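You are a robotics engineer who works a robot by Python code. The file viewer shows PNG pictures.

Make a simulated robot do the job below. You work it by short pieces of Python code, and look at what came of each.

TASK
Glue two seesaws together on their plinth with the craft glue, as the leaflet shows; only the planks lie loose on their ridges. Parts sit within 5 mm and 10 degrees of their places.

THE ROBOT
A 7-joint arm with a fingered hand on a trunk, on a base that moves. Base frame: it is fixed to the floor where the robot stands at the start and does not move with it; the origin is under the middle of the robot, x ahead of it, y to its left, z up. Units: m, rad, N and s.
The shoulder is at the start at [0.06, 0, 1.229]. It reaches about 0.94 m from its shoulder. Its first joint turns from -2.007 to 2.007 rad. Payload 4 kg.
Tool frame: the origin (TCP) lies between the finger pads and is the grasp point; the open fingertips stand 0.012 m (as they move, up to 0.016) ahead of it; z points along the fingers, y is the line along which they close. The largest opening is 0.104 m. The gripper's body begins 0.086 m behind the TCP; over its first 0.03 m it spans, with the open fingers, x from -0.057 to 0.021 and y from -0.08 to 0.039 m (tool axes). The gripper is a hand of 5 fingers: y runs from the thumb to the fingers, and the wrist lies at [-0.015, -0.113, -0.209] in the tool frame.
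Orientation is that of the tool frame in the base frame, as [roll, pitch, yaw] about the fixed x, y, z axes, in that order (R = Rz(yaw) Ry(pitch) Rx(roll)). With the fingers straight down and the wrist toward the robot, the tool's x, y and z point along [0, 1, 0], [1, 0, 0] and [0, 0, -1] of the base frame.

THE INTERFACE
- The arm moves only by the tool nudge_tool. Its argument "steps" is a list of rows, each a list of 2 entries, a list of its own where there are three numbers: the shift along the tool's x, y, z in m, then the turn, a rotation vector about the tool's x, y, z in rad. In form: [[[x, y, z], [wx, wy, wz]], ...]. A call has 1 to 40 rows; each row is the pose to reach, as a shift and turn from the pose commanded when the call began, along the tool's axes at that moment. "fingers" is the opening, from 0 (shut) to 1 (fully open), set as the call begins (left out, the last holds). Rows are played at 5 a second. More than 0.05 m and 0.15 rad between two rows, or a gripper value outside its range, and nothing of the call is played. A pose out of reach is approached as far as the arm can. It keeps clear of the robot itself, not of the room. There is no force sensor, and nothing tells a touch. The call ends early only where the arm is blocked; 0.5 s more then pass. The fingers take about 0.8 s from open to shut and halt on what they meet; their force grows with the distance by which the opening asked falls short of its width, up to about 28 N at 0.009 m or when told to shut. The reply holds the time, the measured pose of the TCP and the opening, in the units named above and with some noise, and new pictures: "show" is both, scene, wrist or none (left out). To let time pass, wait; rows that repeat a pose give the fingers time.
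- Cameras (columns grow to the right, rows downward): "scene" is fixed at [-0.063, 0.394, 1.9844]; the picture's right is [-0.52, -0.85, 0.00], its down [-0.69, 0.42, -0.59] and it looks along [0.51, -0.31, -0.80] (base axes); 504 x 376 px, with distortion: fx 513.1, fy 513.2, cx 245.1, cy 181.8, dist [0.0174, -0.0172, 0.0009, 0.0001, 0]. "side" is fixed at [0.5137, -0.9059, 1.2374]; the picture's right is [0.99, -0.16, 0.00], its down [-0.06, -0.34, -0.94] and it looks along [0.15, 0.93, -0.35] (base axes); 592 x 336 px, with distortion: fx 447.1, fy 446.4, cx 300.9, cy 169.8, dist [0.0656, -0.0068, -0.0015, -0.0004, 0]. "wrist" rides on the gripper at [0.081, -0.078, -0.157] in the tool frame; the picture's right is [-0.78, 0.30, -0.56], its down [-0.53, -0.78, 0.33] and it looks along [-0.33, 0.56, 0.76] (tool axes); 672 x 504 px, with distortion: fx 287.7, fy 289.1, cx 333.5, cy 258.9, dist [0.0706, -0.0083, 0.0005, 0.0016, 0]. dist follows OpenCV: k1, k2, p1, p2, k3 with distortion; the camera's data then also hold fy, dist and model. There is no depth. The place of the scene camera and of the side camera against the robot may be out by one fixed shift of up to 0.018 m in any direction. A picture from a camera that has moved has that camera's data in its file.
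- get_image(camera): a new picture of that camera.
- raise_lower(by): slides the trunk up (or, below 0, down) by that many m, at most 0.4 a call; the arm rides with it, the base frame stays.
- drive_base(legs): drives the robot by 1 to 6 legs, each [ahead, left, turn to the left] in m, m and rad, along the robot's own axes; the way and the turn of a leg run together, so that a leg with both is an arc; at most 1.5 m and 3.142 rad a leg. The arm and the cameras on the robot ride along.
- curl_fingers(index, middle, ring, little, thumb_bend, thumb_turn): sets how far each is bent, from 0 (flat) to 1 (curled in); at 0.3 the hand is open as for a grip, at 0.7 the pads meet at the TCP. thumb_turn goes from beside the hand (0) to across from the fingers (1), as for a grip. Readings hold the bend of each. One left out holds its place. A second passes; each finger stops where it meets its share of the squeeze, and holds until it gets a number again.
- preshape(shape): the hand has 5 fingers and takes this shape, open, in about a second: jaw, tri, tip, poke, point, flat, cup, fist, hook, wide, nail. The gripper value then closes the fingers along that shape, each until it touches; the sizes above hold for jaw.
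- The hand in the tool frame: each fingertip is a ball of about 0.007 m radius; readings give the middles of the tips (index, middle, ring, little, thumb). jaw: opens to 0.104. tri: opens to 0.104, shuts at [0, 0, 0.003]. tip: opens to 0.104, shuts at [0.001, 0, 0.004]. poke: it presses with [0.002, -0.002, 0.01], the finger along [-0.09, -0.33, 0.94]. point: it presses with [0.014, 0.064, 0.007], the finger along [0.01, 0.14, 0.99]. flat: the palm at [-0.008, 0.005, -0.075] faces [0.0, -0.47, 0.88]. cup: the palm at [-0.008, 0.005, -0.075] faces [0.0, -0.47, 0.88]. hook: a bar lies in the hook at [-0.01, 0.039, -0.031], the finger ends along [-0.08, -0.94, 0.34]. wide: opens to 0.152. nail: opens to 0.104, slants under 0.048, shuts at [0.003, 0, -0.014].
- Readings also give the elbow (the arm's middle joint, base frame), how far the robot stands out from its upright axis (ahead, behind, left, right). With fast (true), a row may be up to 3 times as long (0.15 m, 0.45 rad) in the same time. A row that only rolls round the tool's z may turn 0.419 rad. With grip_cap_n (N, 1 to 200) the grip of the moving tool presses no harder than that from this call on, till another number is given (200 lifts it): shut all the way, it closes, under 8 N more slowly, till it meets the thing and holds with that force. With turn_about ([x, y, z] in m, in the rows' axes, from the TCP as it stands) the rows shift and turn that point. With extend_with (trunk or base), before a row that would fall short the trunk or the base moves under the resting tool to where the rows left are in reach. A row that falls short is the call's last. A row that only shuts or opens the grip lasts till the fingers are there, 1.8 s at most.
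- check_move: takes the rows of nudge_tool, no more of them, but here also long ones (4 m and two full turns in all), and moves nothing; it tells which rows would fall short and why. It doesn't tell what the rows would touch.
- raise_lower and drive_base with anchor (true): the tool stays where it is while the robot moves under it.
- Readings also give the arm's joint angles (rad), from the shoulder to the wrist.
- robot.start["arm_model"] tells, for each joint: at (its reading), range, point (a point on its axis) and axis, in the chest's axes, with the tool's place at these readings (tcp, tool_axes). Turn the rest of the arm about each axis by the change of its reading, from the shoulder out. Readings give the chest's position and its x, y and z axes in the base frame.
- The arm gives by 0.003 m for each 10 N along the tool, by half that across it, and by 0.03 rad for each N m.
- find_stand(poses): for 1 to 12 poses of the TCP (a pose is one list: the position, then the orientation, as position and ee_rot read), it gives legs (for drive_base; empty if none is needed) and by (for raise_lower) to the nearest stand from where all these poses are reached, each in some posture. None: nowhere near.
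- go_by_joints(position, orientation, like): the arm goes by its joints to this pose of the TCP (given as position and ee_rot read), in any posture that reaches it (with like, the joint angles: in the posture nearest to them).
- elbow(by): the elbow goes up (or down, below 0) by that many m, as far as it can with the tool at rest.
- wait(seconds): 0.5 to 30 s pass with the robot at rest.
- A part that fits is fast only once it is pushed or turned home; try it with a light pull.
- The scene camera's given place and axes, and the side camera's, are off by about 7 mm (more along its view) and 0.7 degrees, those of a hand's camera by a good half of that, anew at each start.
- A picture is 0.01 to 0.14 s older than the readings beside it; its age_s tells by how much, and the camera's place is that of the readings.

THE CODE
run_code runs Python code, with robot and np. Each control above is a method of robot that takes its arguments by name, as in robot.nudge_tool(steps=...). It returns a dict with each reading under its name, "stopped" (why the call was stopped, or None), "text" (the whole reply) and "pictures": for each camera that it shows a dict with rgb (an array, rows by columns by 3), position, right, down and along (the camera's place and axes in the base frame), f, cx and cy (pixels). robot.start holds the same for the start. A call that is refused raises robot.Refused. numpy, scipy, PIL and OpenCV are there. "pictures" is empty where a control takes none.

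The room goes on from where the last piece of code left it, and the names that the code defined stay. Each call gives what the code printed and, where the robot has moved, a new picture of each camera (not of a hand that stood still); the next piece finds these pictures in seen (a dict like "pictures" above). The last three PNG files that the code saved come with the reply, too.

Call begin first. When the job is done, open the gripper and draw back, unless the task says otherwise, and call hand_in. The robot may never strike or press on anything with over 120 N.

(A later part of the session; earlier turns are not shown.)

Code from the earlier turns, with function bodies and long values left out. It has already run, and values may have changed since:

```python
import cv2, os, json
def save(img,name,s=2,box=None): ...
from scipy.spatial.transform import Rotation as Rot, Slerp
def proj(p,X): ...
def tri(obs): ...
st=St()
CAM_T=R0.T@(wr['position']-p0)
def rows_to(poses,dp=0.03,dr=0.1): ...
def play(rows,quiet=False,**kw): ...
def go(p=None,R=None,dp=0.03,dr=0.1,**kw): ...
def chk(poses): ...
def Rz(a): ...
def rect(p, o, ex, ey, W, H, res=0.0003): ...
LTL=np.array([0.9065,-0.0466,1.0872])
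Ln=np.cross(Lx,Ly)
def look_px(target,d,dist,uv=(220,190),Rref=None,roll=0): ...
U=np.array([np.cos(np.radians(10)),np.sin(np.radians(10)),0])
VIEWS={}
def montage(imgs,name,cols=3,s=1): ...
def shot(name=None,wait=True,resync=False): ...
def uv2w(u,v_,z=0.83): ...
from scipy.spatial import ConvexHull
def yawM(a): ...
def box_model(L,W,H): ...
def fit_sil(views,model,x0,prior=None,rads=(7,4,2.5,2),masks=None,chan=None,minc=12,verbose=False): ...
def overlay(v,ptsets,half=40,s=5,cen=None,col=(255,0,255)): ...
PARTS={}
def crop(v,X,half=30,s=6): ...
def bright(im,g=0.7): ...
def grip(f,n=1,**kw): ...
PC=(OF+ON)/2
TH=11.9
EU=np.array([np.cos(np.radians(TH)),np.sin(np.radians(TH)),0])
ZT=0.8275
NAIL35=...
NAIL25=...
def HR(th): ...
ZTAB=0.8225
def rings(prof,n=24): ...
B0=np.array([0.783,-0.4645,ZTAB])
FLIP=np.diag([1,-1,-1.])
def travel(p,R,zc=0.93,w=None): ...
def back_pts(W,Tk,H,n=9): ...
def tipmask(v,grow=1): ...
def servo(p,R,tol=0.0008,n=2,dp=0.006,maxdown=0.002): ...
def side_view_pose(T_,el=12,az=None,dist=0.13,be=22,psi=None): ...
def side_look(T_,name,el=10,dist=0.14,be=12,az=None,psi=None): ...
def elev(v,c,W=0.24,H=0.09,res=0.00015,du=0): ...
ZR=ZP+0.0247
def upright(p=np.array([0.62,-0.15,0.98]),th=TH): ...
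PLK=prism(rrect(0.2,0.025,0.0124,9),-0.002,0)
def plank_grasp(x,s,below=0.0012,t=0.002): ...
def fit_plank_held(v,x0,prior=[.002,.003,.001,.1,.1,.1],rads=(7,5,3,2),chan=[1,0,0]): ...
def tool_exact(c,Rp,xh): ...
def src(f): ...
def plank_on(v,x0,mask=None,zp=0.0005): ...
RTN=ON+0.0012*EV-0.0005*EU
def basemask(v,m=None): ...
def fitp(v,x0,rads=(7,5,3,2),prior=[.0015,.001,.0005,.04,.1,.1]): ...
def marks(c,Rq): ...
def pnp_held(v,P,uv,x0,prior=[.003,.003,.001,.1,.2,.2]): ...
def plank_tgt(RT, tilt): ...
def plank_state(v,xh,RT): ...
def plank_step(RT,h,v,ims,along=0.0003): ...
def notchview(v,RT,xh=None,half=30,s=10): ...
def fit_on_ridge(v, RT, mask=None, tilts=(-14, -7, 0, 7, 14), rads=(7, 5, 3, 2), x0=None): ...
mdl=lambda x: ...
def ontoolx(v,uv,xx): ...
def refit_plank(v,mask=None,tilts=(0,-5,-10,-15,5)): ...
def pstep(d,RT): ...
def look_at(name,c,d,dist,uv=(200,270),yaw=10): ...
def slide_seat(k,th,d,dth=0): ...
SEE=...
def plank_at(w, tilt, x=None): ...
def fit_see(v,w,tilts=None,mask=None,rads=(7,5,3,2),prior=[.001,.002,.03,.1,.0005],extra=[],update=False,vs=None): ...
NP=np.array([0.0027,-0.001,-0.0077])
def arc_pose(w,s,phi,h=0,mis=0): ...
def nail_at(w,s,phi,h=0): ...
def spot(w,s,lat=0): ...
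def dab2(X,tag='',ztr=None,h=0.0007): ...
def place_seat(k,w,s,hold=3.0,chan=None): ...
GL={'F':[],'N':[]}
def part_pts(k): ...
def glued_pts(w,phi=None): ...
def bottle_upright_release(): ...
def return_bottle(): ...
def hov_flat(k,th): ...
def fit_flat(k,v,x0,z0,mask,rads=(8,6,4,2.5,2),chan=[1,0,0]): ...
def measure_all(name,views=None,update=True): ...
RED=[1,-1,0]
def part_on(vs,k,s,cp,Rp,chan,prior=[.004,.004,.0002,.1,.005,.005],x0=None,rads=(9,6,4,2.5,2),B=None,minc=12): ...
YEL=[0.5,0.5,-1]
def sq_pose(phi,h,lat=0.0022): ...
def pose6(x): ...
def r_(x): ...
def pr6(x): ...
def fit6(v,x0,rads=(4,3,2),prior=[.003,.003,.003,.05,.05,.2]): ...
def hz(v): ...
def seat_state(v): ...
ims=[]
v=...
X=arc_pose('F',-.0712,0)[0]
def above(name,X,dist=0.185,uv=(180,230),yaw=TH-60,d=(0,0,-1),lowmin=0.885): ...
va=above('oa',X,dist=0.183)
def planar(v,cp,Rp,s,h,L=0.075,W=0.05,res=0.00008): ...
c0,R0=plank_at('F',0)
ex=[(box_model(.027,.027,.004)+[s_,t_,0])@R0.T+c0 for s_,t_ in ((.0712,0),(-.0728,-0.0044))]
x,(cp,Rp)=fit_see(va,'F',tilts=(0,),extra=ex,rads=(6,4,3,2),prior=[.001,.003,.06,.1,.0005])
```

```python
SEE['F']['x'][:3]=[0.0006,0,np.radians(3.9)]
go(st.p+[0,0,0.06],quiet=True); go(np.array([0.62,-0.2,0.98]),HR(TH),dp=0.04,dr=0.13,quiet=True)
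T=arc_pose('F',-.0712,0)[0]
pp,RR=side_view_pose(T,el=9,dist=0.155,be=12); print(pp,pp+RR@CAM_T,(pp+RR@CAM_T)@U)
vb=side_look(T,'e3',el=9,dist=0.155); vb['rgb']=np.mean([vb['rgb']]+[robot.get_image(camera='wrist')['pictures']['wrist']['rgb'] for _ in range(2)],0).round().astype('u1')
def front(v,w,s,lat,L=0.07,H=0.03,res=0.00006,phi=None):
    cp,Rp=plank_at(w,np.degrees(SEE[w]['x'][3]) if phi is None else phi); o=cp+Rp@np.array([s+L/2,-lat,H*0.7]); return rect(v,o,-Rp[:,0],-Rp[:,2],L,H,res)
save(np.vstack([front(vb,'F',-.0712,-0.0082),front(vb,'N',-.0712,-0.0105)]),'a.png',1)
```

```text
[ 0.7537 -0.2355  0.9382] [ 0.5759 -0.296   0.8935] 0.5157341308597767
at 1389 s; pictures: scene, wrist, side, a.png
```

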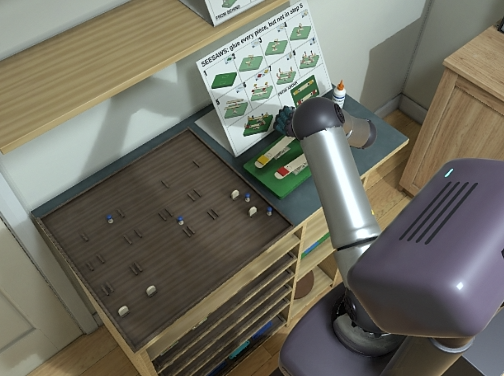

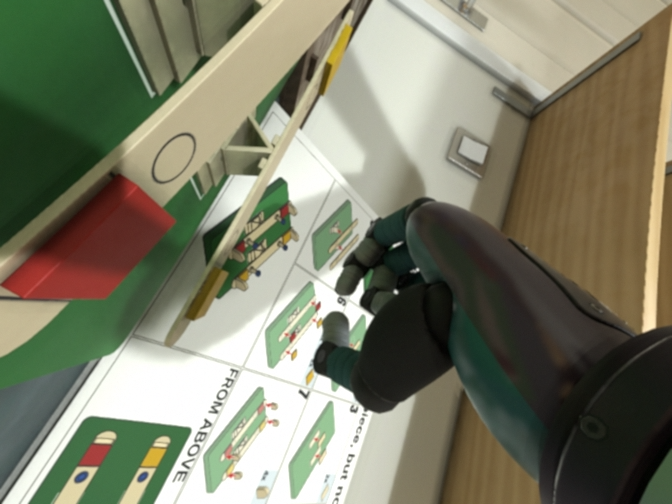

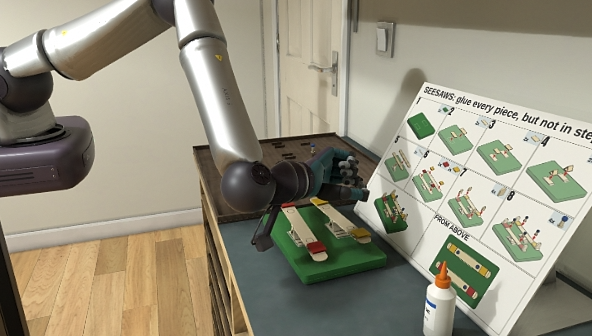

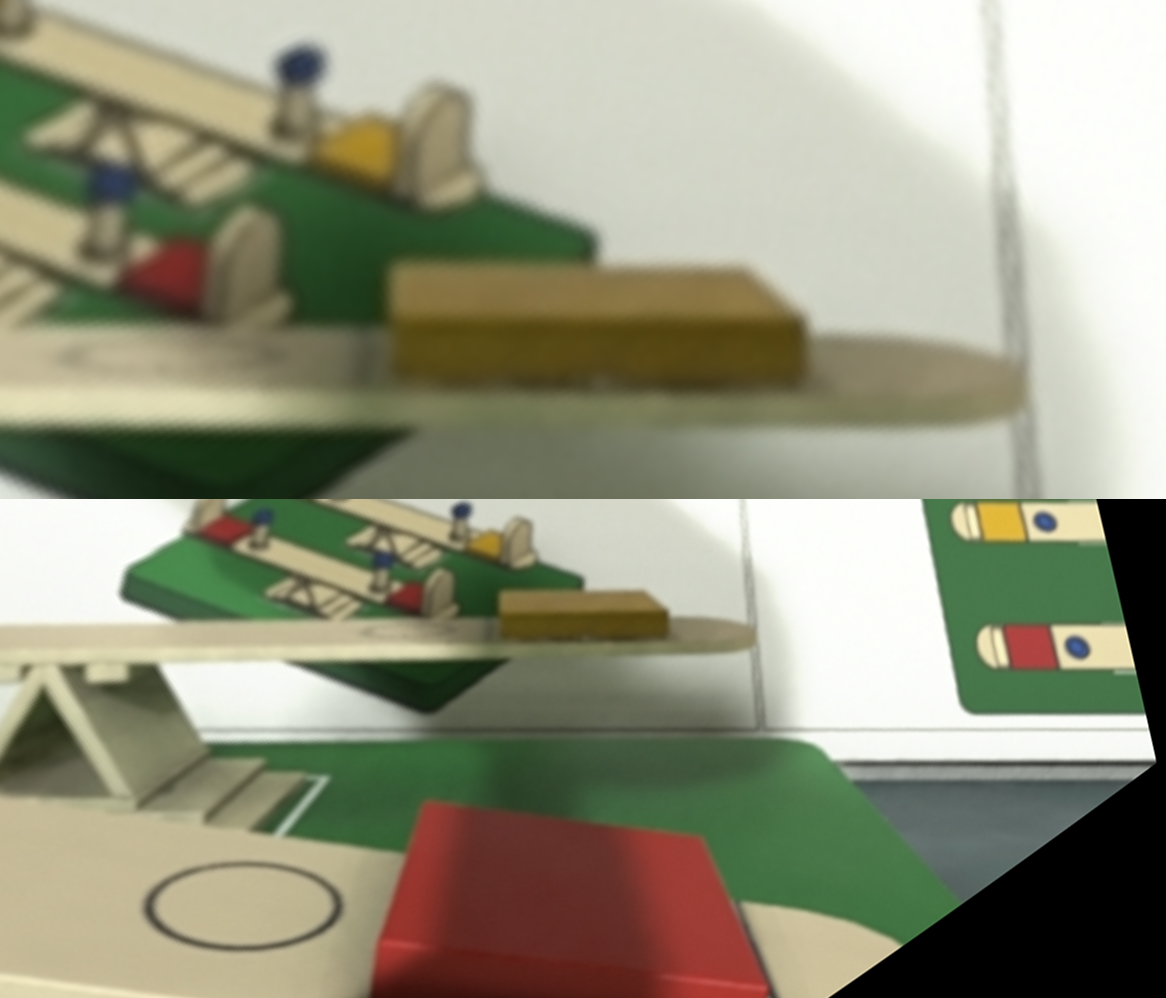

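```python
def flat_model(k):
    Lk={'s':.04,'l':.056}.get(k[0],.0247); Hk=0.002 if k[0] in 'sl' else 0.004
    return Lk,Hk,box_model(Lk,.025 if k[0] in 'sl' else .0247,Hk)
r=upright(np.array([0.62,-0.15,0.98])); assert st.ok
def big_pts(w,phi):
    c0,R0=plank_at(w,phi); out=[]
    for k,s_ in GL[w]:
        B=part_pts(k); out.append((B*[1.1,1.25,1.05]+[s_,0,0])@R0.T+c0)
    return out
def survey(name,tilts={'F':(0,),'N':(0,)},views=None):
    vs=measure_all(name,views); outs=[]; res_={}
    for a in vs: a['mask']=NAIL25
    for w in 'FN':
        ex=sum([big_pts(w,t) for t in tilts[w]],[])
        x,(c,Rq)=fit_see(None,w,vs=vs,tilts=tilts[w],extra=ex,update=True,prior=[.002,.002,.05,.1,.001])
        x,(c,Rq)=fit_see(None,w,vs=vs,extra=big_pts(w,np.degrees(x[3])),update=True,rads=(3,2),prior=[.002,.002,.05,.1,.001]); SEE[w]['x'][4]=0
        outs+=[PLK@Rq.T+c]+glued_pts(w,np.degrees(x[3])); res_[w]=(c,Rq)
    return vs,res_,outs
vs,res_,outs=survey('m2',{'F':(0,),'N':(0,7)})
for w in 'FN':
    for k,s_ in GL[w]: part_on(vs,k,s_,*res_[w],RED if k[0]=='r' else YEL,prior=[.004,.004,.00005,.1,.001,.001],x0=np.array([-.0015,.004,0,0,0,0]) if k=='yA' else None,rads=(5,3,2))
save(overlay(vs[0],outs,170,3,cen=(200,270)),'b.png',1); save(overlay(vs[1],outs,170,3,cen=(200,270)),'c.png',1)
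save(front(vb,'N',0,-0.0125,L=0.12,H=0.05,res=0.0001,phi=0),'a.png',1)
```

```text
F along -0.6 across -0.6 yaw 4.4 tilt 0.7 up 1.0 [(159, 0.79), (183, 0.41)]
F along -0.6 across -0.6 yaw 4.4 tilt 0.7 up 1.0 [(159, 0.79), (184, 0.41)]
N along -2.5 across 1.4 yaw 1.4 tilt 10.0 up 1.4 [(186, 0.76), (132, 0.91)]
N along -2.4 across 1.3 yaw 1.5 tilt 9.8 up 1.5 [(194, 0.69), (148, 0.8)]
yB along 0.6 across 0.1 up -0.0 yaw 1.1 roll 0.0 pitch 0.0 [(76, 0.6), (107, 0.46)]
yA along -0.9 across 4.6 up 0.0 yaw 0.4 roll -0.0 pitch -0.0 [(58, 0.34), (50, 0.65)]
rA along 0.6 across 0.2 up -0.0 yaw -0.7 roll 0.0 pitch -0.0 [(115, 0.7), (135, 0.38)]
rB along 2.4 across 2.2 up 0.0 yaw 1.7 roll -0.0 pitch -0.0 [(77, 0.38), (54, 0.86)]
at 1401 s; pictures: scene, wrist, side, b.png, c.png, a.png
```

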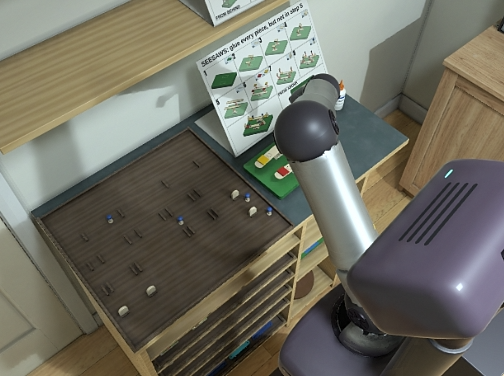

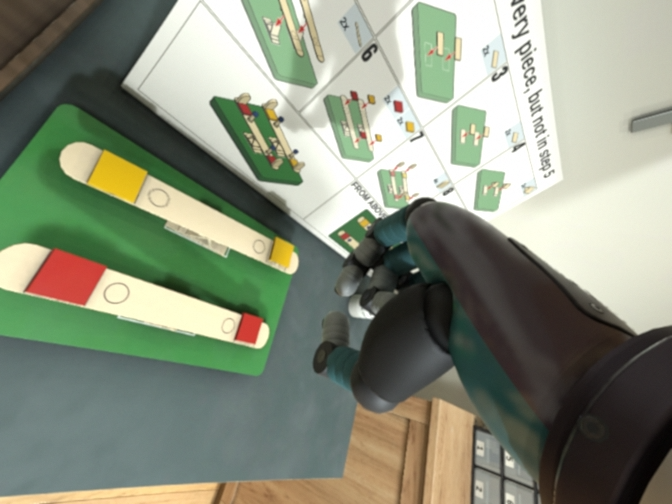

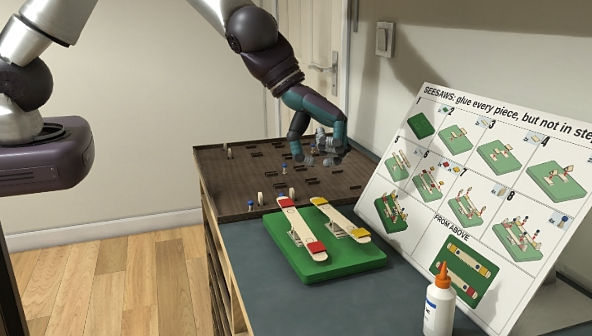

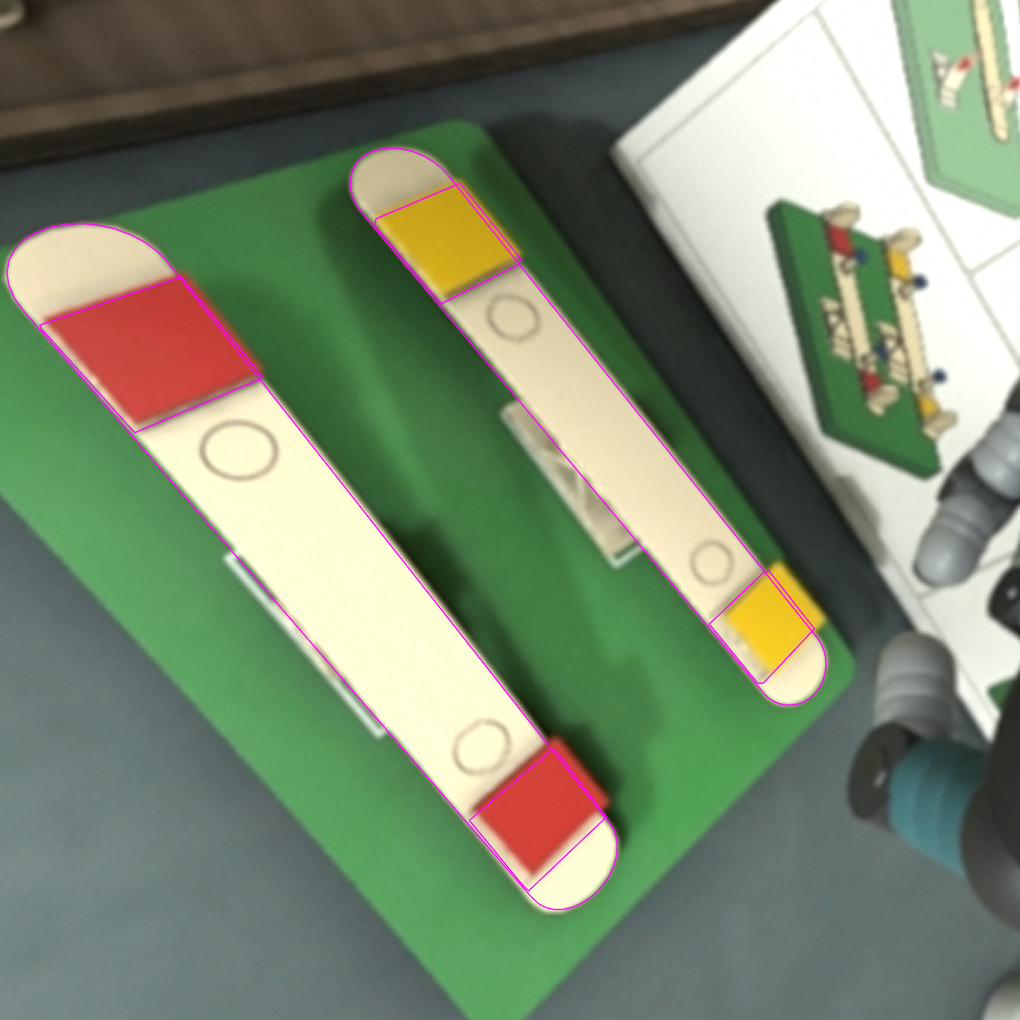

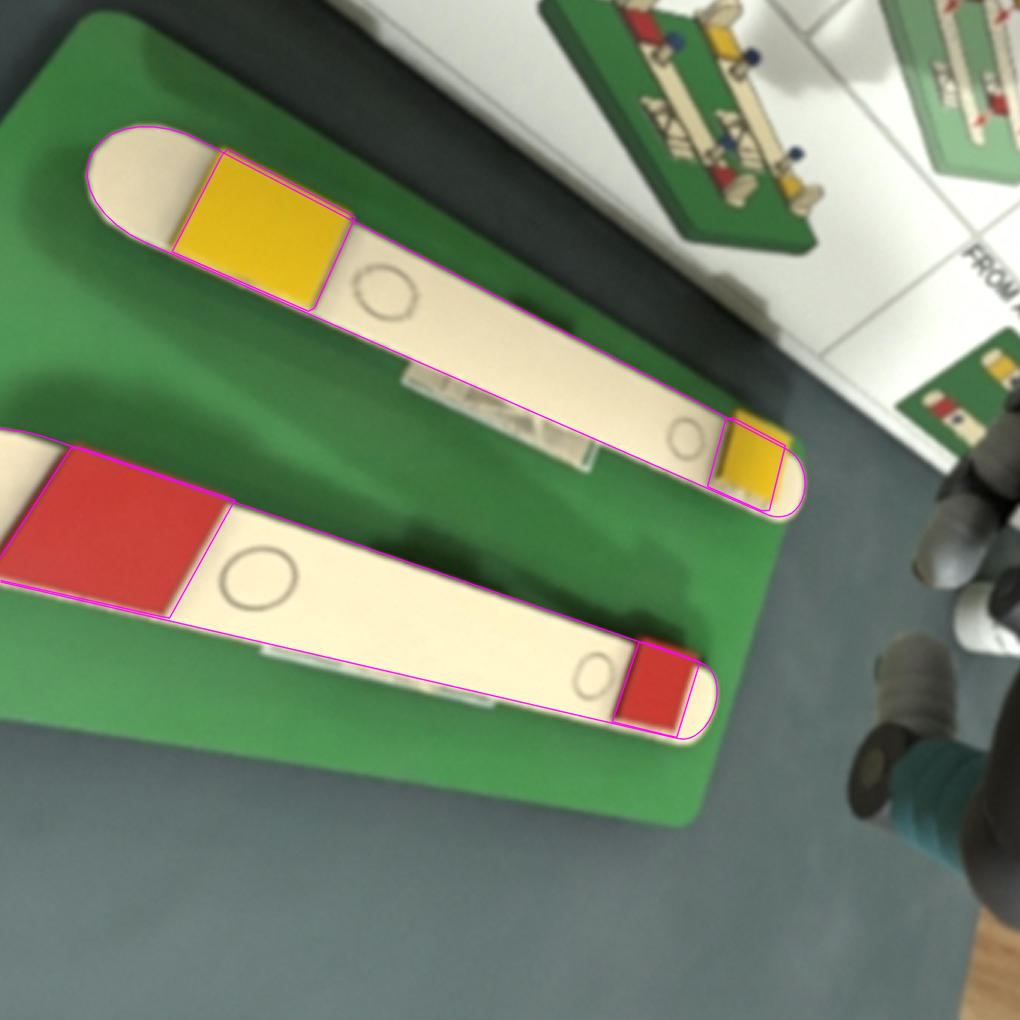

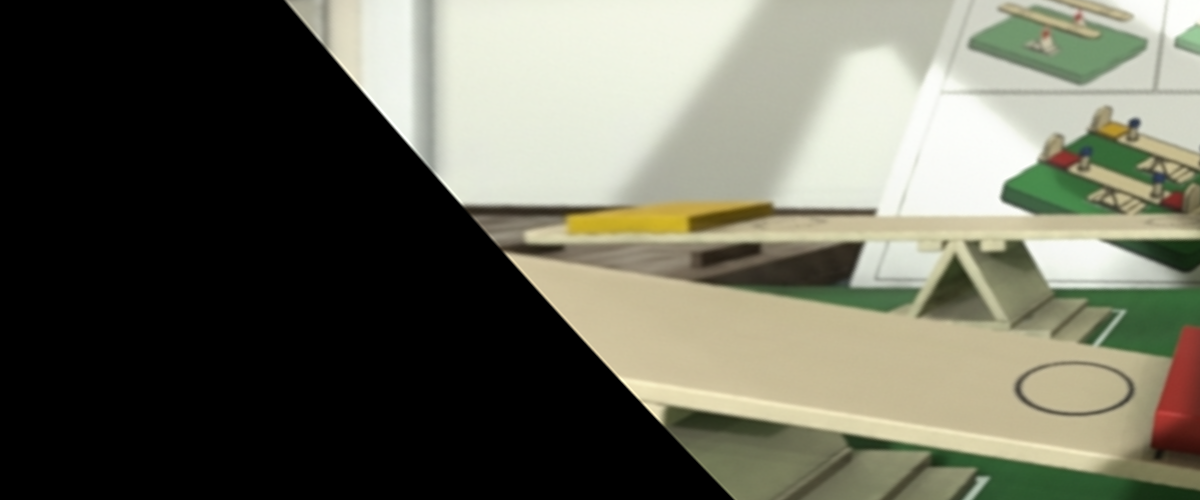

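```python
def see_now(v,w,tilts,mask,rads=(9,6,4,3,2),update=True):
    v['mask']=mask; ex=sum([big_pts(w,t) for t in tilts],[])
    x,pose=fit_see(v,w,tilts=tilts,extra=ex,rads=rads,prior=[.001,.002,.05,.1,.0004],update=update); SEE[w]['x'][4]=0
    return x,pose
def grab_seat(w,s,lat=0.0,h=0.0012,cap=2.5,wo=0.034):
    phi=np.degrees(SEE[w]['x'][3])
    def P(hh):
        X,Rq=arc_pose(w,s,phi,hh); R=Rq@FLIP; return X+lat*EU-R@NP,R
    p,R=P(0.025); travel(p,R,zc=0.935,w=wo); assert st.ok
    p,R=P(0.011); go(p,R,dp=0.01,quiet=True); v=shot(); x,(cp,Rp)=see_now(v,w,(phi,),NAIL35); phi=np.degrees(x[3])
    for hh in (0.007,h):
        d=np.array([s,-lat,hh])-Rp.T@(v['p']+v['R']@NP-cp); go(st.p+Rp@d*[1,1,1],Rp@FLIP,dp=0.004,quiet=True); v=shot(wait=False); x,(cp,Rp)=see_now(v,w,(phi,),NAIL35,rads=(5,3,2),update=False)
        q=Rp.T@(v['p']+v['R']@NP-cp); print('nails at',np.round(q*1000,1))
    if abs(q[2]-h)>0.0009:
        go(st.p+Rp[:,2]*0.9*(h-q[2]),quiet=True); v=shot(wait=False); print('nails at',np.round(Rp.T@(v['p']+v['R']@NP-cp)*1000,1))
    r=grip(0.012/0.104,grip_cap_n=cap); v=shot(wait=False); print('w',r['gripper_width']); x,pose=see_now(v,w,(phi,),NAIL25)
    return v,pose
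def guide(w,v,pose,xt,phi,n=3,mask=None,gain=1.0):
    cp,Rp=pose; ct,Rt=plank_at(w,phi,xt); D=Rot.from_matrix(Rt@Rp.T).as_rotvec()*gain; poses=[]
    for f in np.linspace(0,1,n+1)[1:]:
        Rd=Rot.from_rotvec(D*f).as_matrix(); poses.append((cp+(ct-cp)*f*gain+Rd@(st.p-cp),Rd@st.R))
    play(rows_to(poses,0.005,0.05),quiet=True); v=shot(); SEE[w]['x'][:3]=(SEE[w]['x'][:3]+np.array(xt[:3]))/2
    x,pose=see_now(v,w,(phi,),NAIL25 if mask is None else mask); return v,pose
SEE['N']['x']=np.array([-0.002,0.0008,np.radians(0.5),np.radians(9.5),0])
v,pose=grab_seat('N',.0715); ims=[overlay(v,[PLK@pose[1].T+pose[0]]+marks(*pose),110,3,cen=(370,340))]
montage(ims,'a.png',cols=1)
```

```text
N along -0.4 across 0.3 yaw 2.6 tilt 12.0 up 0.0 [(67, 0.22)]
N along -0.4 across 0.4 yaw 3.0 tilt 12.8 up -0.0 [(64, 0.19)]
nails at [70.7 -0.4  6.6]
N along -0.1 across 0.3 yaw 2.5 tilt 11.6 up 0.0 [(72, 0.17)]
nails at [72.2  0.2  4. ]
nails at [72.9  0.7  2.1]
w 0.0127
N along 0.1 across 0.3 yaw 2.5 tilt 2.9 up 0.0 [(80, 0.13)]
at 1409 s; pictures: scene, wrist, side, a.png
```

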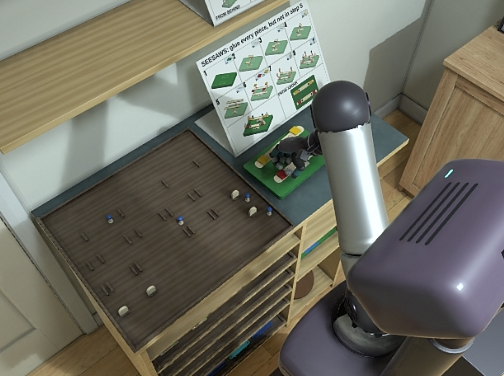

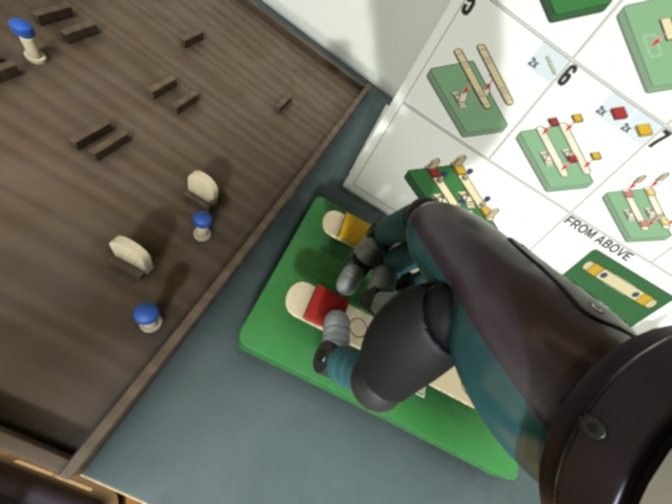

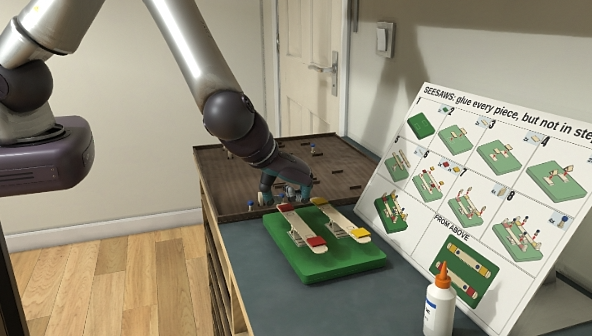

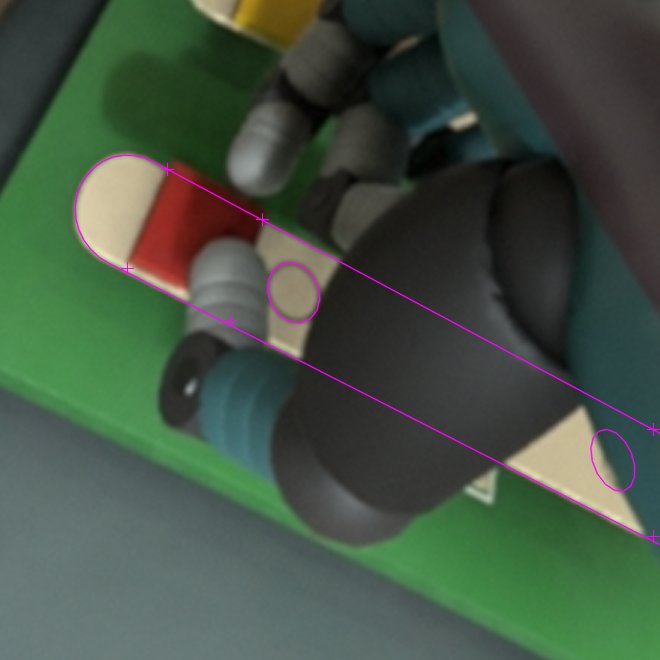

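```python
go(st.p+[0,0,0.015],quiet=True)
for i in range(3):
    robot.wait(seconds=1.0); v=shot(wait=False); x,pose=see_now(v,'N',(0,5,10),NAIL25)
save(overlay(v,[PLK@pose[1].T+pose[0]]+marks(*pose),110,3,cen=(370,340)),'a.png',1)
vb=side_look(np.r_[PC[:2],ZR],'e4',el=10,dist=0.185); vb['rgb']=np.mean([vb['rgb']]+[robot.get_image(camera='wrist')['pictures']['wrist']['rgb'] for _ in range(2)],0).round().astype('u1')
save(np.vstack([front(vb,'N',0,-0.0125,L=0.06,H=0.03,res=0.00006,phi=0),front(vb,'F',0,-0.0125,L=0.06,H=0.03,res=0.00006,phi=0)]),'b.png',1)
save(elev(vb,RTN,du=-0.0125,res=0.0002),'c.png',1)
```

```text
N along -0.3 across -1.1 yaw 3.2 tilt 4.9 up -0.0 [(64, 0.13)]
N along -0.5 across -1.1 yaw 3.1 tilt 4.5 up 0.0 [(64, 0.12)]
N along -0.5 across -1.1 yaw 3.0 tilt 4.5 up 0.0 [(66, 0.12)]
at 1419 s; pictures: scene, wrist, side, a.png, b.png, c.png
```

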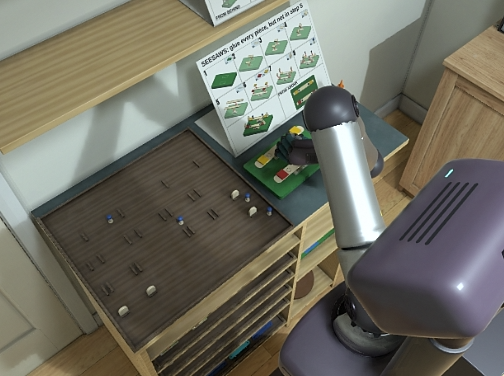

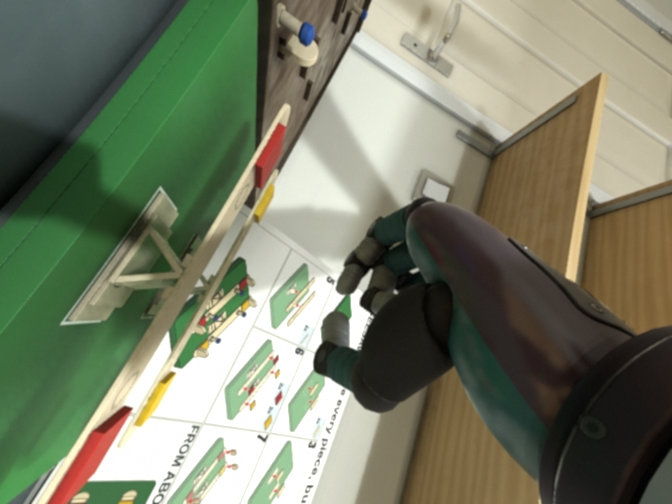

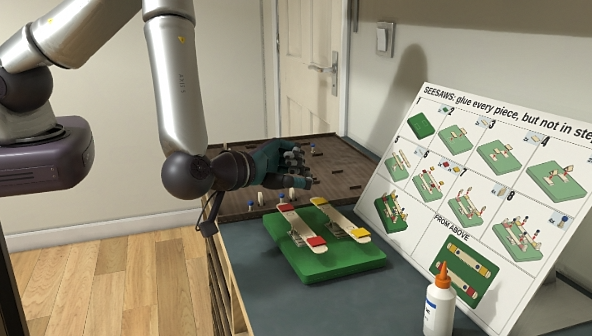

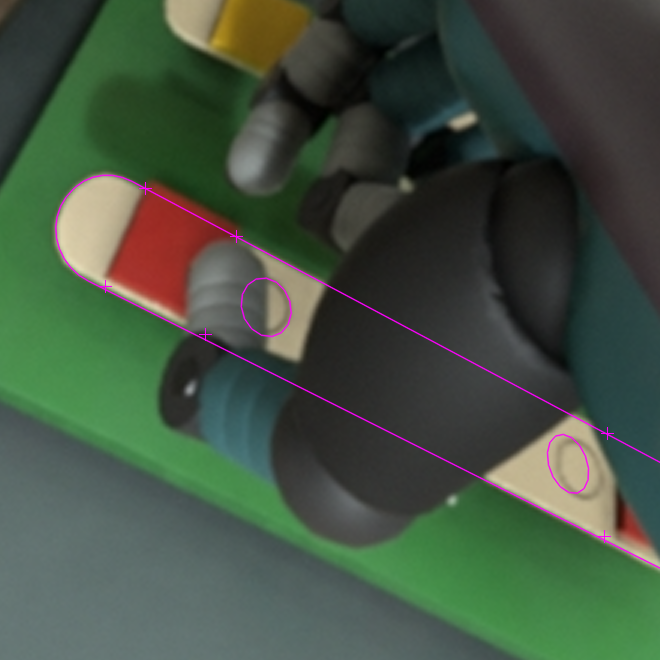

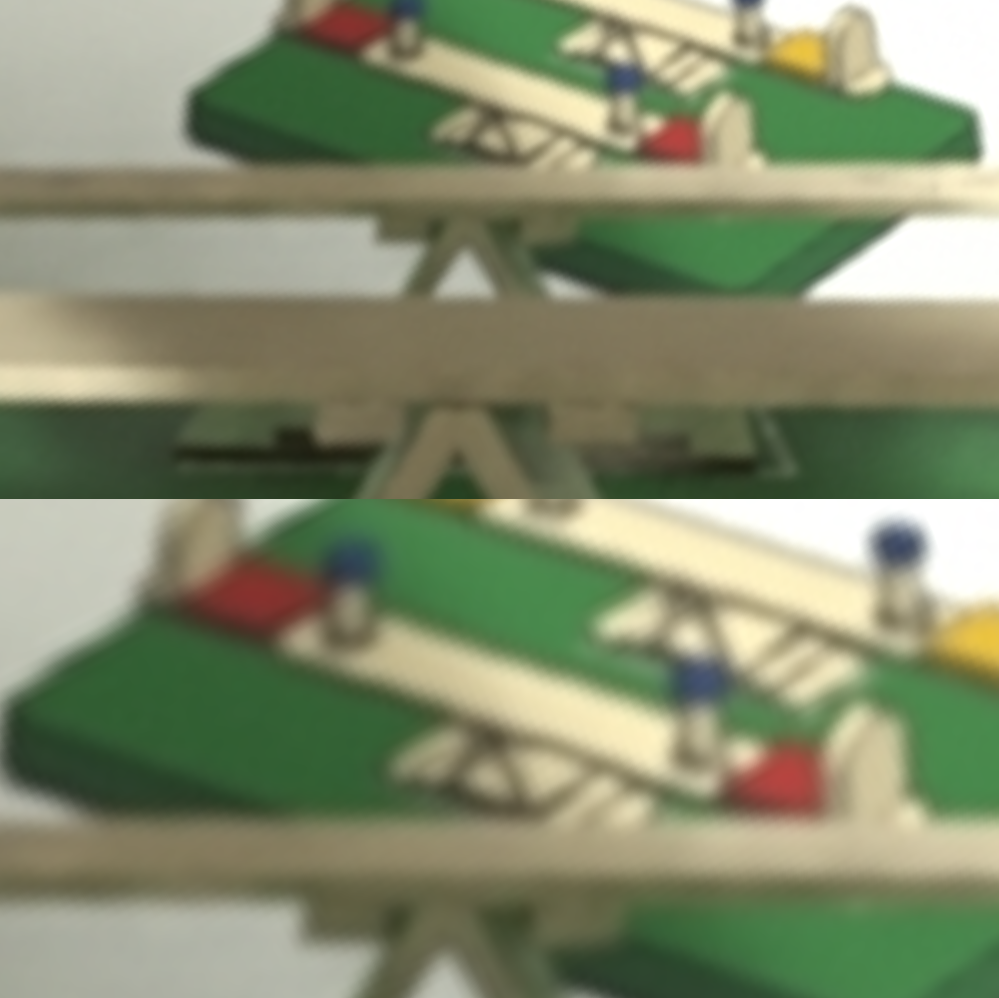

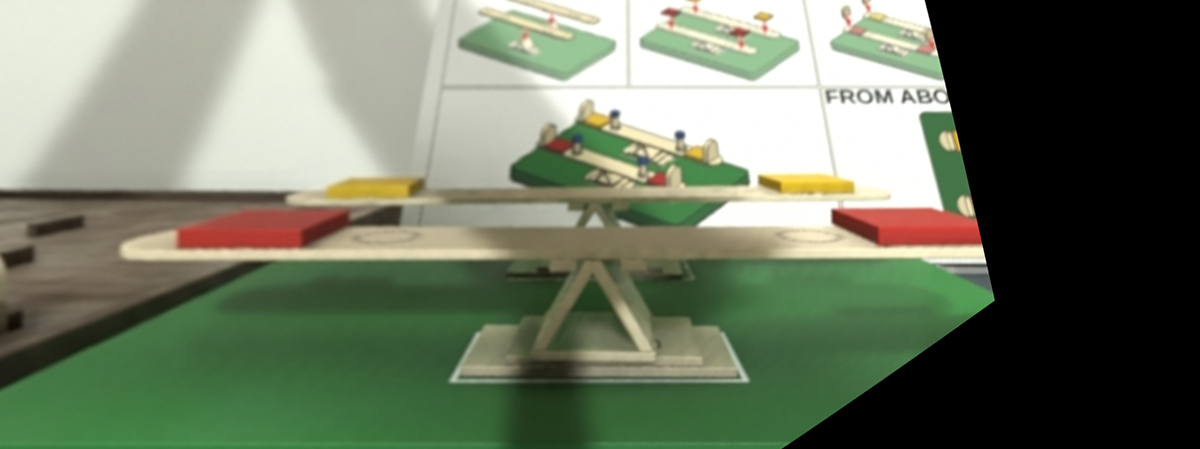

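```python
SEE['N']['x']=np.array([-0.001,0.0005,np.radians(1.5),0,0]); SEE['F']['x']=np.array([0.0,-0.0004,np.radians(4.2),0,0])
r=upright(np.array([0.62,-0.15,0.98])); assert st.ok
st.last=robot.preshape(shape='tip'); grip(0.044/0.104,grip_cap_n=1)
TP=np.array([0,-0.0008,0.0035])
def cage(w,s,xt,wc=0.0262,h=0.001,wo=0.044,lat=0.0):
    c,Rp=plank_at(w,0,xt); R=Rp@FLIP; pg=c+Rp@np.array([s,-lat,h])-R@TP
    cur=(arc_pose(w,s,0)[0]-(c+Rp@np.array([s,0,0])))@EU
    travel(pg+[0,0,0.035]+0.6*cur*EU,R,zc=0.94,w=wo); assert st.ok
    go(pg+[0,0,0.014]+0.6*cur*EU,R,dp=0.012,quiet=True); v=shot(); err=v['p']-st.p
    go(pg+0.6*cur*EU-0.6*err,R,dp=0.007,quiet=True); v=shot(); err=0.5*err+0.5*(v['p']-st.p); print('err',np.round((v['p']-pg-0.6*cur*EU)*1000,1),'cur',round(cur*1000,1))
    grip(wc/0.104,grip_cap_n=1); v=servo(pg,R,tol=0.0006,n=2,dp=0.002); print('off',np.round(R.T@(v['p']-pg)*1000,1),st.last['gripper_width'],v['tips'][[0,4],1])
    im=crop(v,v['p'],55,4)
    grip((wc+0.008)/0.104); go(st.p+[0,0,0.045],dp=0.009,quiet=True); return im
ims=[cage('F',.0712,[0,-0.0005,np.radians(-0.2)]),cage('N',.0712,[0,0,np.radians(-0.2)])]; montage(ims,'a.png',cols=2)
grip(0.02/0.104)
for w in 'FN': SEE[w]['x'][2]=0
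def survey(name,tilts={'F':0,'N':0},views=None):
    vs=measure_all(name,views); outs=[]; res_={}
    for a in vs: a['mask']=tipmask(a) if st.last['shape']!='nail' else NAIL25
    for w in 'FN':
        SEE[w]['x'][3]=np.radians(tilts[w])
        for rads in ((9,6,4,3,2),(3,2)):
            x,(c,Rq)=fit_see(None,w,vs=vs,extra=big_pts(w,np.degrees(SEE[w]['x'][3])),update=True,rads=rads,prior=[.002,.002,.05,.03,.0005]); SEE[w]['x'][4]=0
        outs+=[PLK@Rq.T+c]+glued_pts(w,np.degrees(x[3])); res_[w]=(c,Rq)
    return vs,res_,outs
vs,res_,outs=survey('m3'); save(overlay(vs[0],outs,170,3,cen=(200,270)),'b.png',1)
```

```text
err [ 0.2 -0.8  1. ] cur -5.4
off [-0.1 -0.  -0.3] 0.0237 [ 0.02   -0.0217]
err [ 1.3 -2.7  0.5] cur -1.6
off [-0.1  0.2 -0.1] 0.0296 [ 0.0191 -0.0208]
F along 0.4 across 0.2 yaw -0.9 tilt -1.0 up -0.5 [(159, 0.75), (182, 0.45)]
F along 0.4 across 0.2 yaw -1.0 tilt -1.0 up -0.5 [(159, 0.74), (180, 0.44)]
N along -1.3 across 1.4 yaw -0.0 tilt -0.4 up -0.6 [(187, 0.87), (154, 0.97)]
N along -1.3 across 1.4 yaw -0.0 tilt -0.4 up -0.6 [(188, 0.83), (155, 0.97)]
at 1453 s; pictures: scene, wrist, side, a.png, b.png
```

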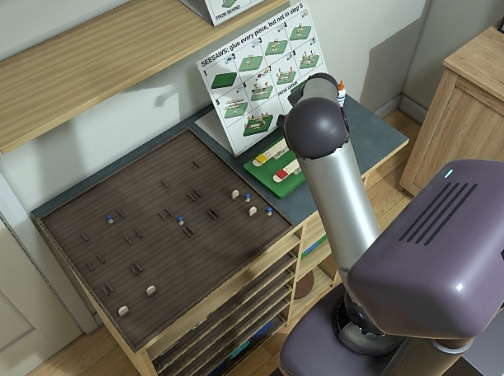

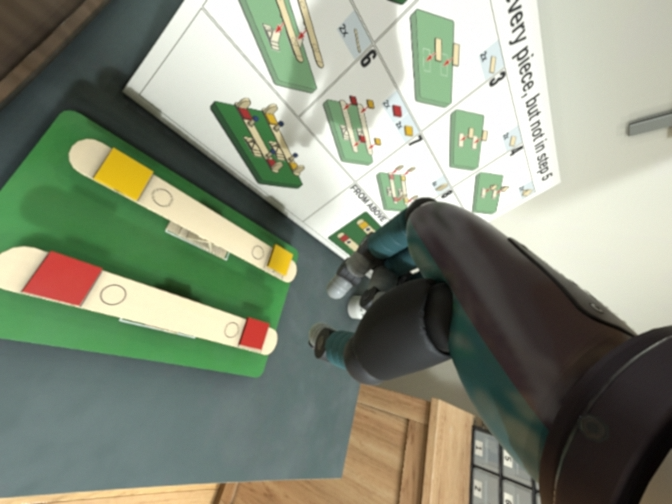

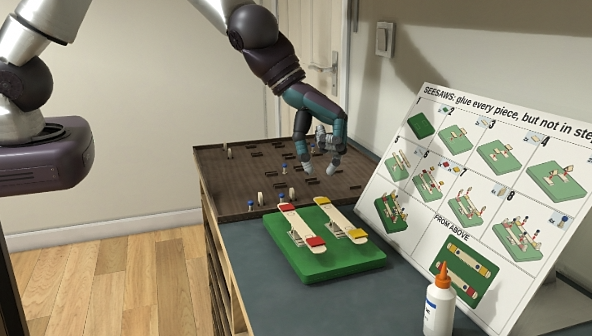

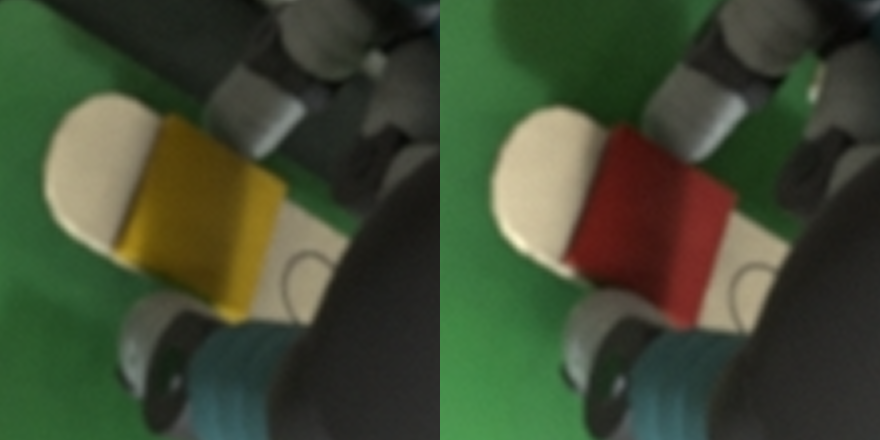

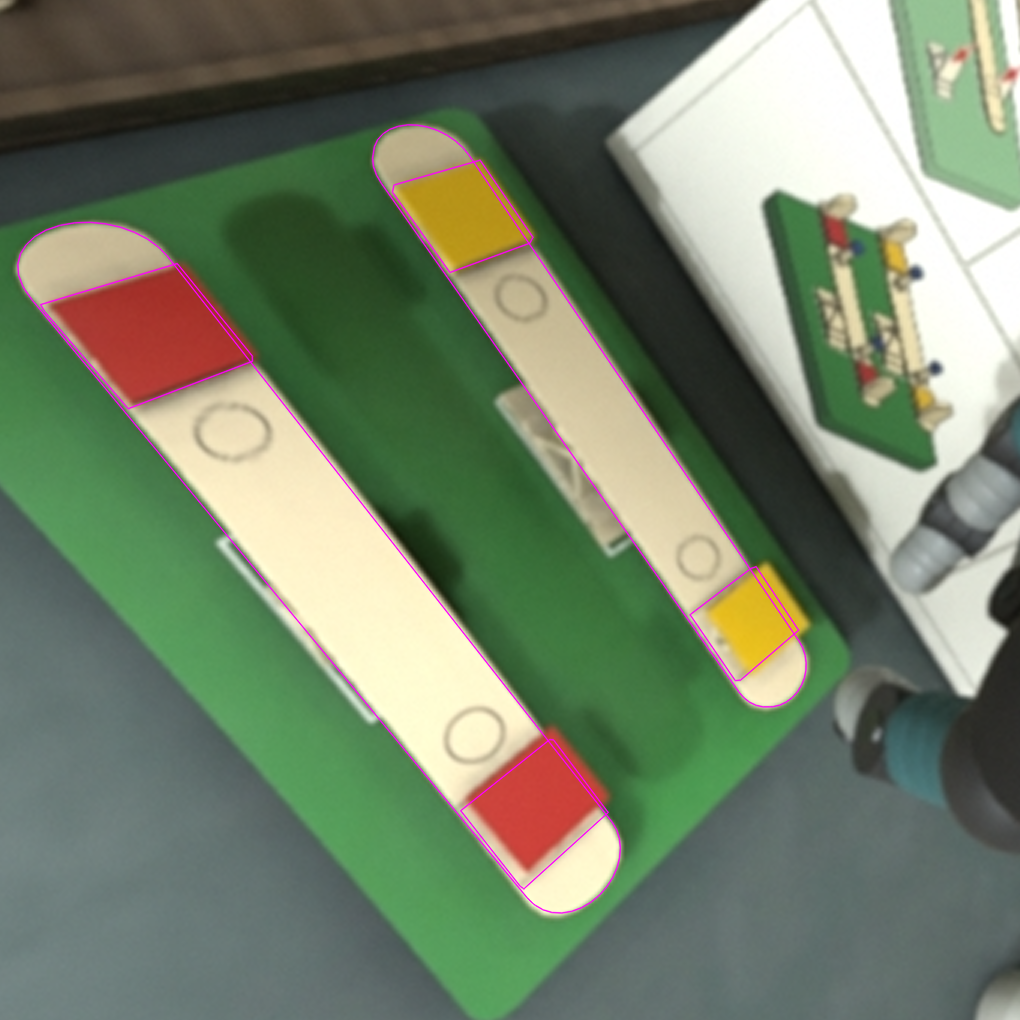

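```python
vA=look_at('k1',uv2w(0.60,-0.13,0.84),(0.6,-0.05,-1),0.215,uv=(190,240),yaw=5)
vB=look_at('k2',uv2w(0.60,-0.13,0.84),(0.1,-0.75,-1),0.21,uv=(230,260),yaw=-20)
ims=[]
for a in (vA,vB):
    for X in (uv2w(0.636,-0.122,0.84),uv2w(0.565,-0.123,0.84),uv2w(0.605,-0.144,0.84),uv2w(0.535,-0.159,0.84)): ims.append(bright(crop(a,X,32,5)))
montage(ims,'a.png',cols=4)
def back_R(Rp,side):  # part frame for a back: x = thickness along the plank
    return Rp
for thn,th in (('-78',-90),('102',90)):
    for w in 'FN':
        for s in (.087,-.087):
            poses=[]
            for phi in ((0,-14.4) if s>0 else (-14.4,0,14.4)):
                X,Rq=arc_pose(w,s,phi); R=Rq@Rz(th)@FLIP; poses.append((X+Rq[:,2]*0.021,R))
            print(thn,w,s,chk([(np.array([0.62,-0.1,0.96]),HR(10))]+[(poses[0][0]+[0,0,0.05],poses[0][1])]+poses).split('\n')[0][:150])
```

```text
-78 F 0.087 every row is in reach
-78 F -0.087 every row is in reach
-78 N 0.087 every row is in reach
-78 N -0.087 every row is in reach
102 F 0.087 every row is in reach
102 F -0.087 would fall short: row 4, 5 (row 4: joint 4 at its end (1 is at the shoulder); short by 0.008 m and 0.087 rad; no clear posture reaches the last pose f
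102 N 0.087 every row is in reach
102 N -0.087 would fall short: row 5 (row 5: joint 6 at its end (1 is at the shoulder); short by 0.006 m and 0.07 rad; no clear posture reaches the last pose from
at 1459 s; pictures: scene, wrist, side, a.png
```

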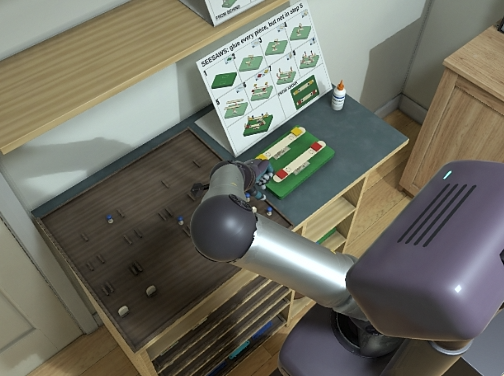

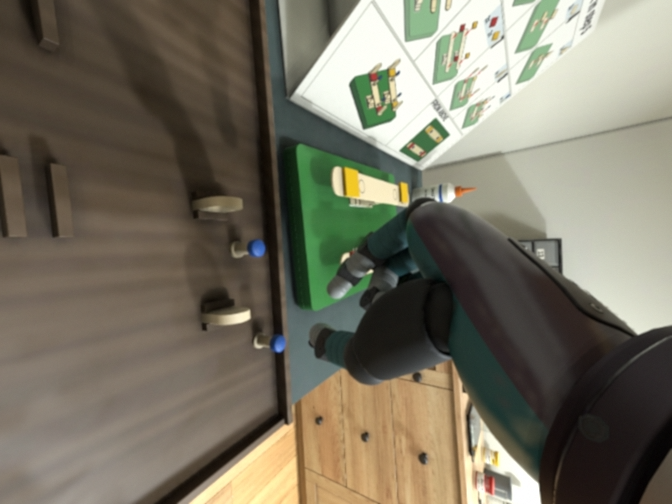

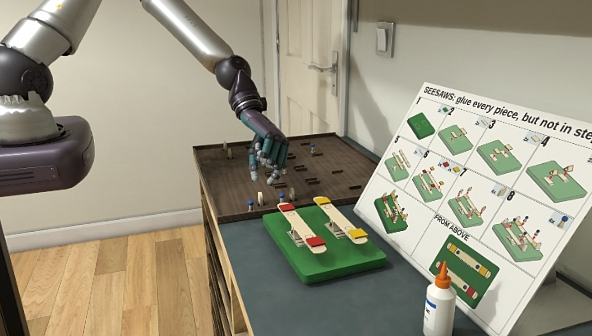

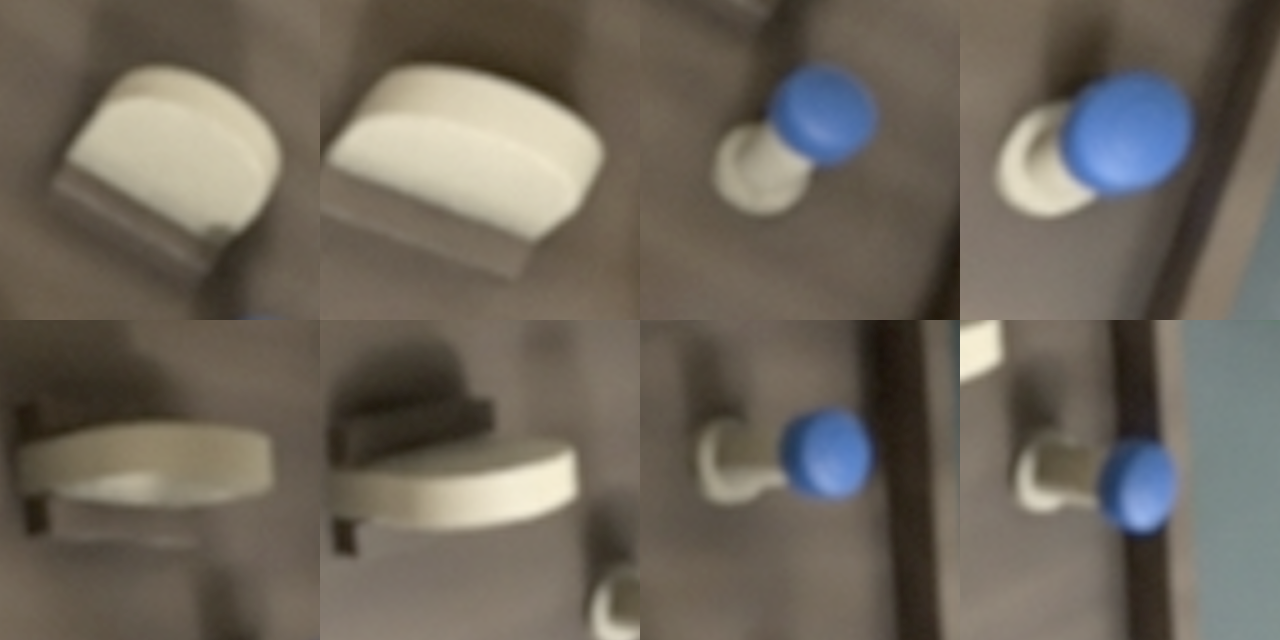

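```python
vs4=[VIEWS[n] for n in ('q1','q2','k1','k2')]
def railmask(v,x,base=None):
    m=(tipmask(v) if base is None else base).copy()
    for sg in (-1,1):
        P=(box_model(.0055,.025,.0065)+[sg*.006,0,0])@yawM(x[2]).T+[x[0],x[1],ZT]
        uv=proj(v,P); mm=np.zeros_like(m); cv2.fillPoly(mm,[np.round(uv[ConvexHull(uv).vertices]).astype(np.int32)],1); m|=cv2.dilate(mm,np.ones((3,3),'u1'))
    P=box_model(.007,.025,.005)@yawM(x[2]).T+[x[0],x[1],ZT]; uv=proj(v,P); mm=np.zeros_like(m); cv2.fillPoly(mm,[np.round(uv[ConvexHull(uv).vertices]).astype(np.int32)],1)
    return m|mm
ims=[]
for k in ('kC','kD'):
    x0=np.r_[PARTS[k][:2],np.radians(9),.024,.006,.027]
    mdl=lambda x: back_pts(x[3],x[4],x[5],13)@yawM(x[2]).T+[x[0],x[1],ZT]
    x,rms=fit_sil(vs4,mdl,x0,prior=[.003,.003,.1,.004,.002,.004],masks=[railmask(a,x0) for a in vs4],chan=[1,0,0],rads=(5,3,2,2)); print(k,np.round(x[:2],4),np.degrees(x[2]).round(1),np.round(x[3:]*1000,1),rms)
    PARTS[k]=x; ims+=[bright(overlay(a,[mdl(x)],32,5)) for a in vs4]
def blue_c(v,X,half=22):
    c=np.round(proj(v,X)[0]).astype(int); sub=v['rgb'][c[1]-half:c[1]+half,c[0]-half:c[0]+half].astype('f4'); sub=cv2.resize(sub,None,fx=4,fy=4,interpolation=cv2.INTER_CUBIC)
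    m=((sub[...,2]-sub[...,0])>0.25*sub[...,2]+8).astype('u1'); n,lab,stt,cen=cv2.connectedComponentsWithStats(m)
    if n<2: return None,0
    i=1+np.argmax(stt[1:,4]); return (cen[i]+.5)/4-.5+c-half,stt[i,4]/16
def ell(a,b,zc,n=10):
    return np.array([[a*np.cos(t)*np.cos(p_),a*np.cos(t)*np.sin(p_),zc+b*np.sin(t)] for t in np.linspace(-np.pi/2,np.pi/2,9) for p_ in np.linspace(0,2*np.pi,20,endpoint=False)])
BLUE=[-1,0,1]
for k,uv_ in (('hC',(0.605,-0.144)),('hD',(0.535,-0.159))):
    X=uv2w(*uv_,ZT+0.02); obs=[(a,blue_c(a,X)[0]) for a in vs4]; Xk=tri(obs); Xk=Xk[0] if isinstance(Xk,tuple) else Xk
    mdl=lambda x: ell(x[3],x[4],x[2])+[x[0],x[1],ZT]
    x,rms=fit_sil(vs4,mdl,[Xk[0],Xk[1],Xk[2]-ZT,.0065,.005],prior=[.003]*5,chan=BLUE,rads=(4,3,2)); print(k,np.round(x[:2],4),np.round(x[2:]*1000,1),rms); PARTS[k]=x
    ims+=[bright(overlay(a,[mdl(x),rings([(0.0065,0),(0.0065,0.002)])+[x[0],x[1],ZT] if False else np.array([[.0065*np.cos(t),.0065*np.sin(t),z] for t in np.linspace(0,6.28,20) for z in (0,.002)])+[x[0],x[1],ZT]],32,5)) for a in vs4]
montage(ims,'a.png',cols=4)
```

```text
kC [ 0.5783 -0.0221] 7.9 [20.8  6.1 26.1] [(0, 0), (12, 0.07), (24, 0.03), (13, 0.16)]
kD [ 0.6499 -0.011 ] 7.0 [22.2  5.6 26.5] [(27, 0.11), (32, 0.13), (33, 0.17), (19, 0.48)]
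hC [ 0.6239 -0.035 ] [19.9  6.2  5.8] [(34, 0.09), (33, 0.16), (41, 0.35), (38, 0.48)]
hD [ 0.5551 -0.0614] [19.3  6.3  5.7] [(44, 0.2), (36, 0.26), (52, 0.28), (36, 0.51)]
at 1459 s; pictures: a.png
```

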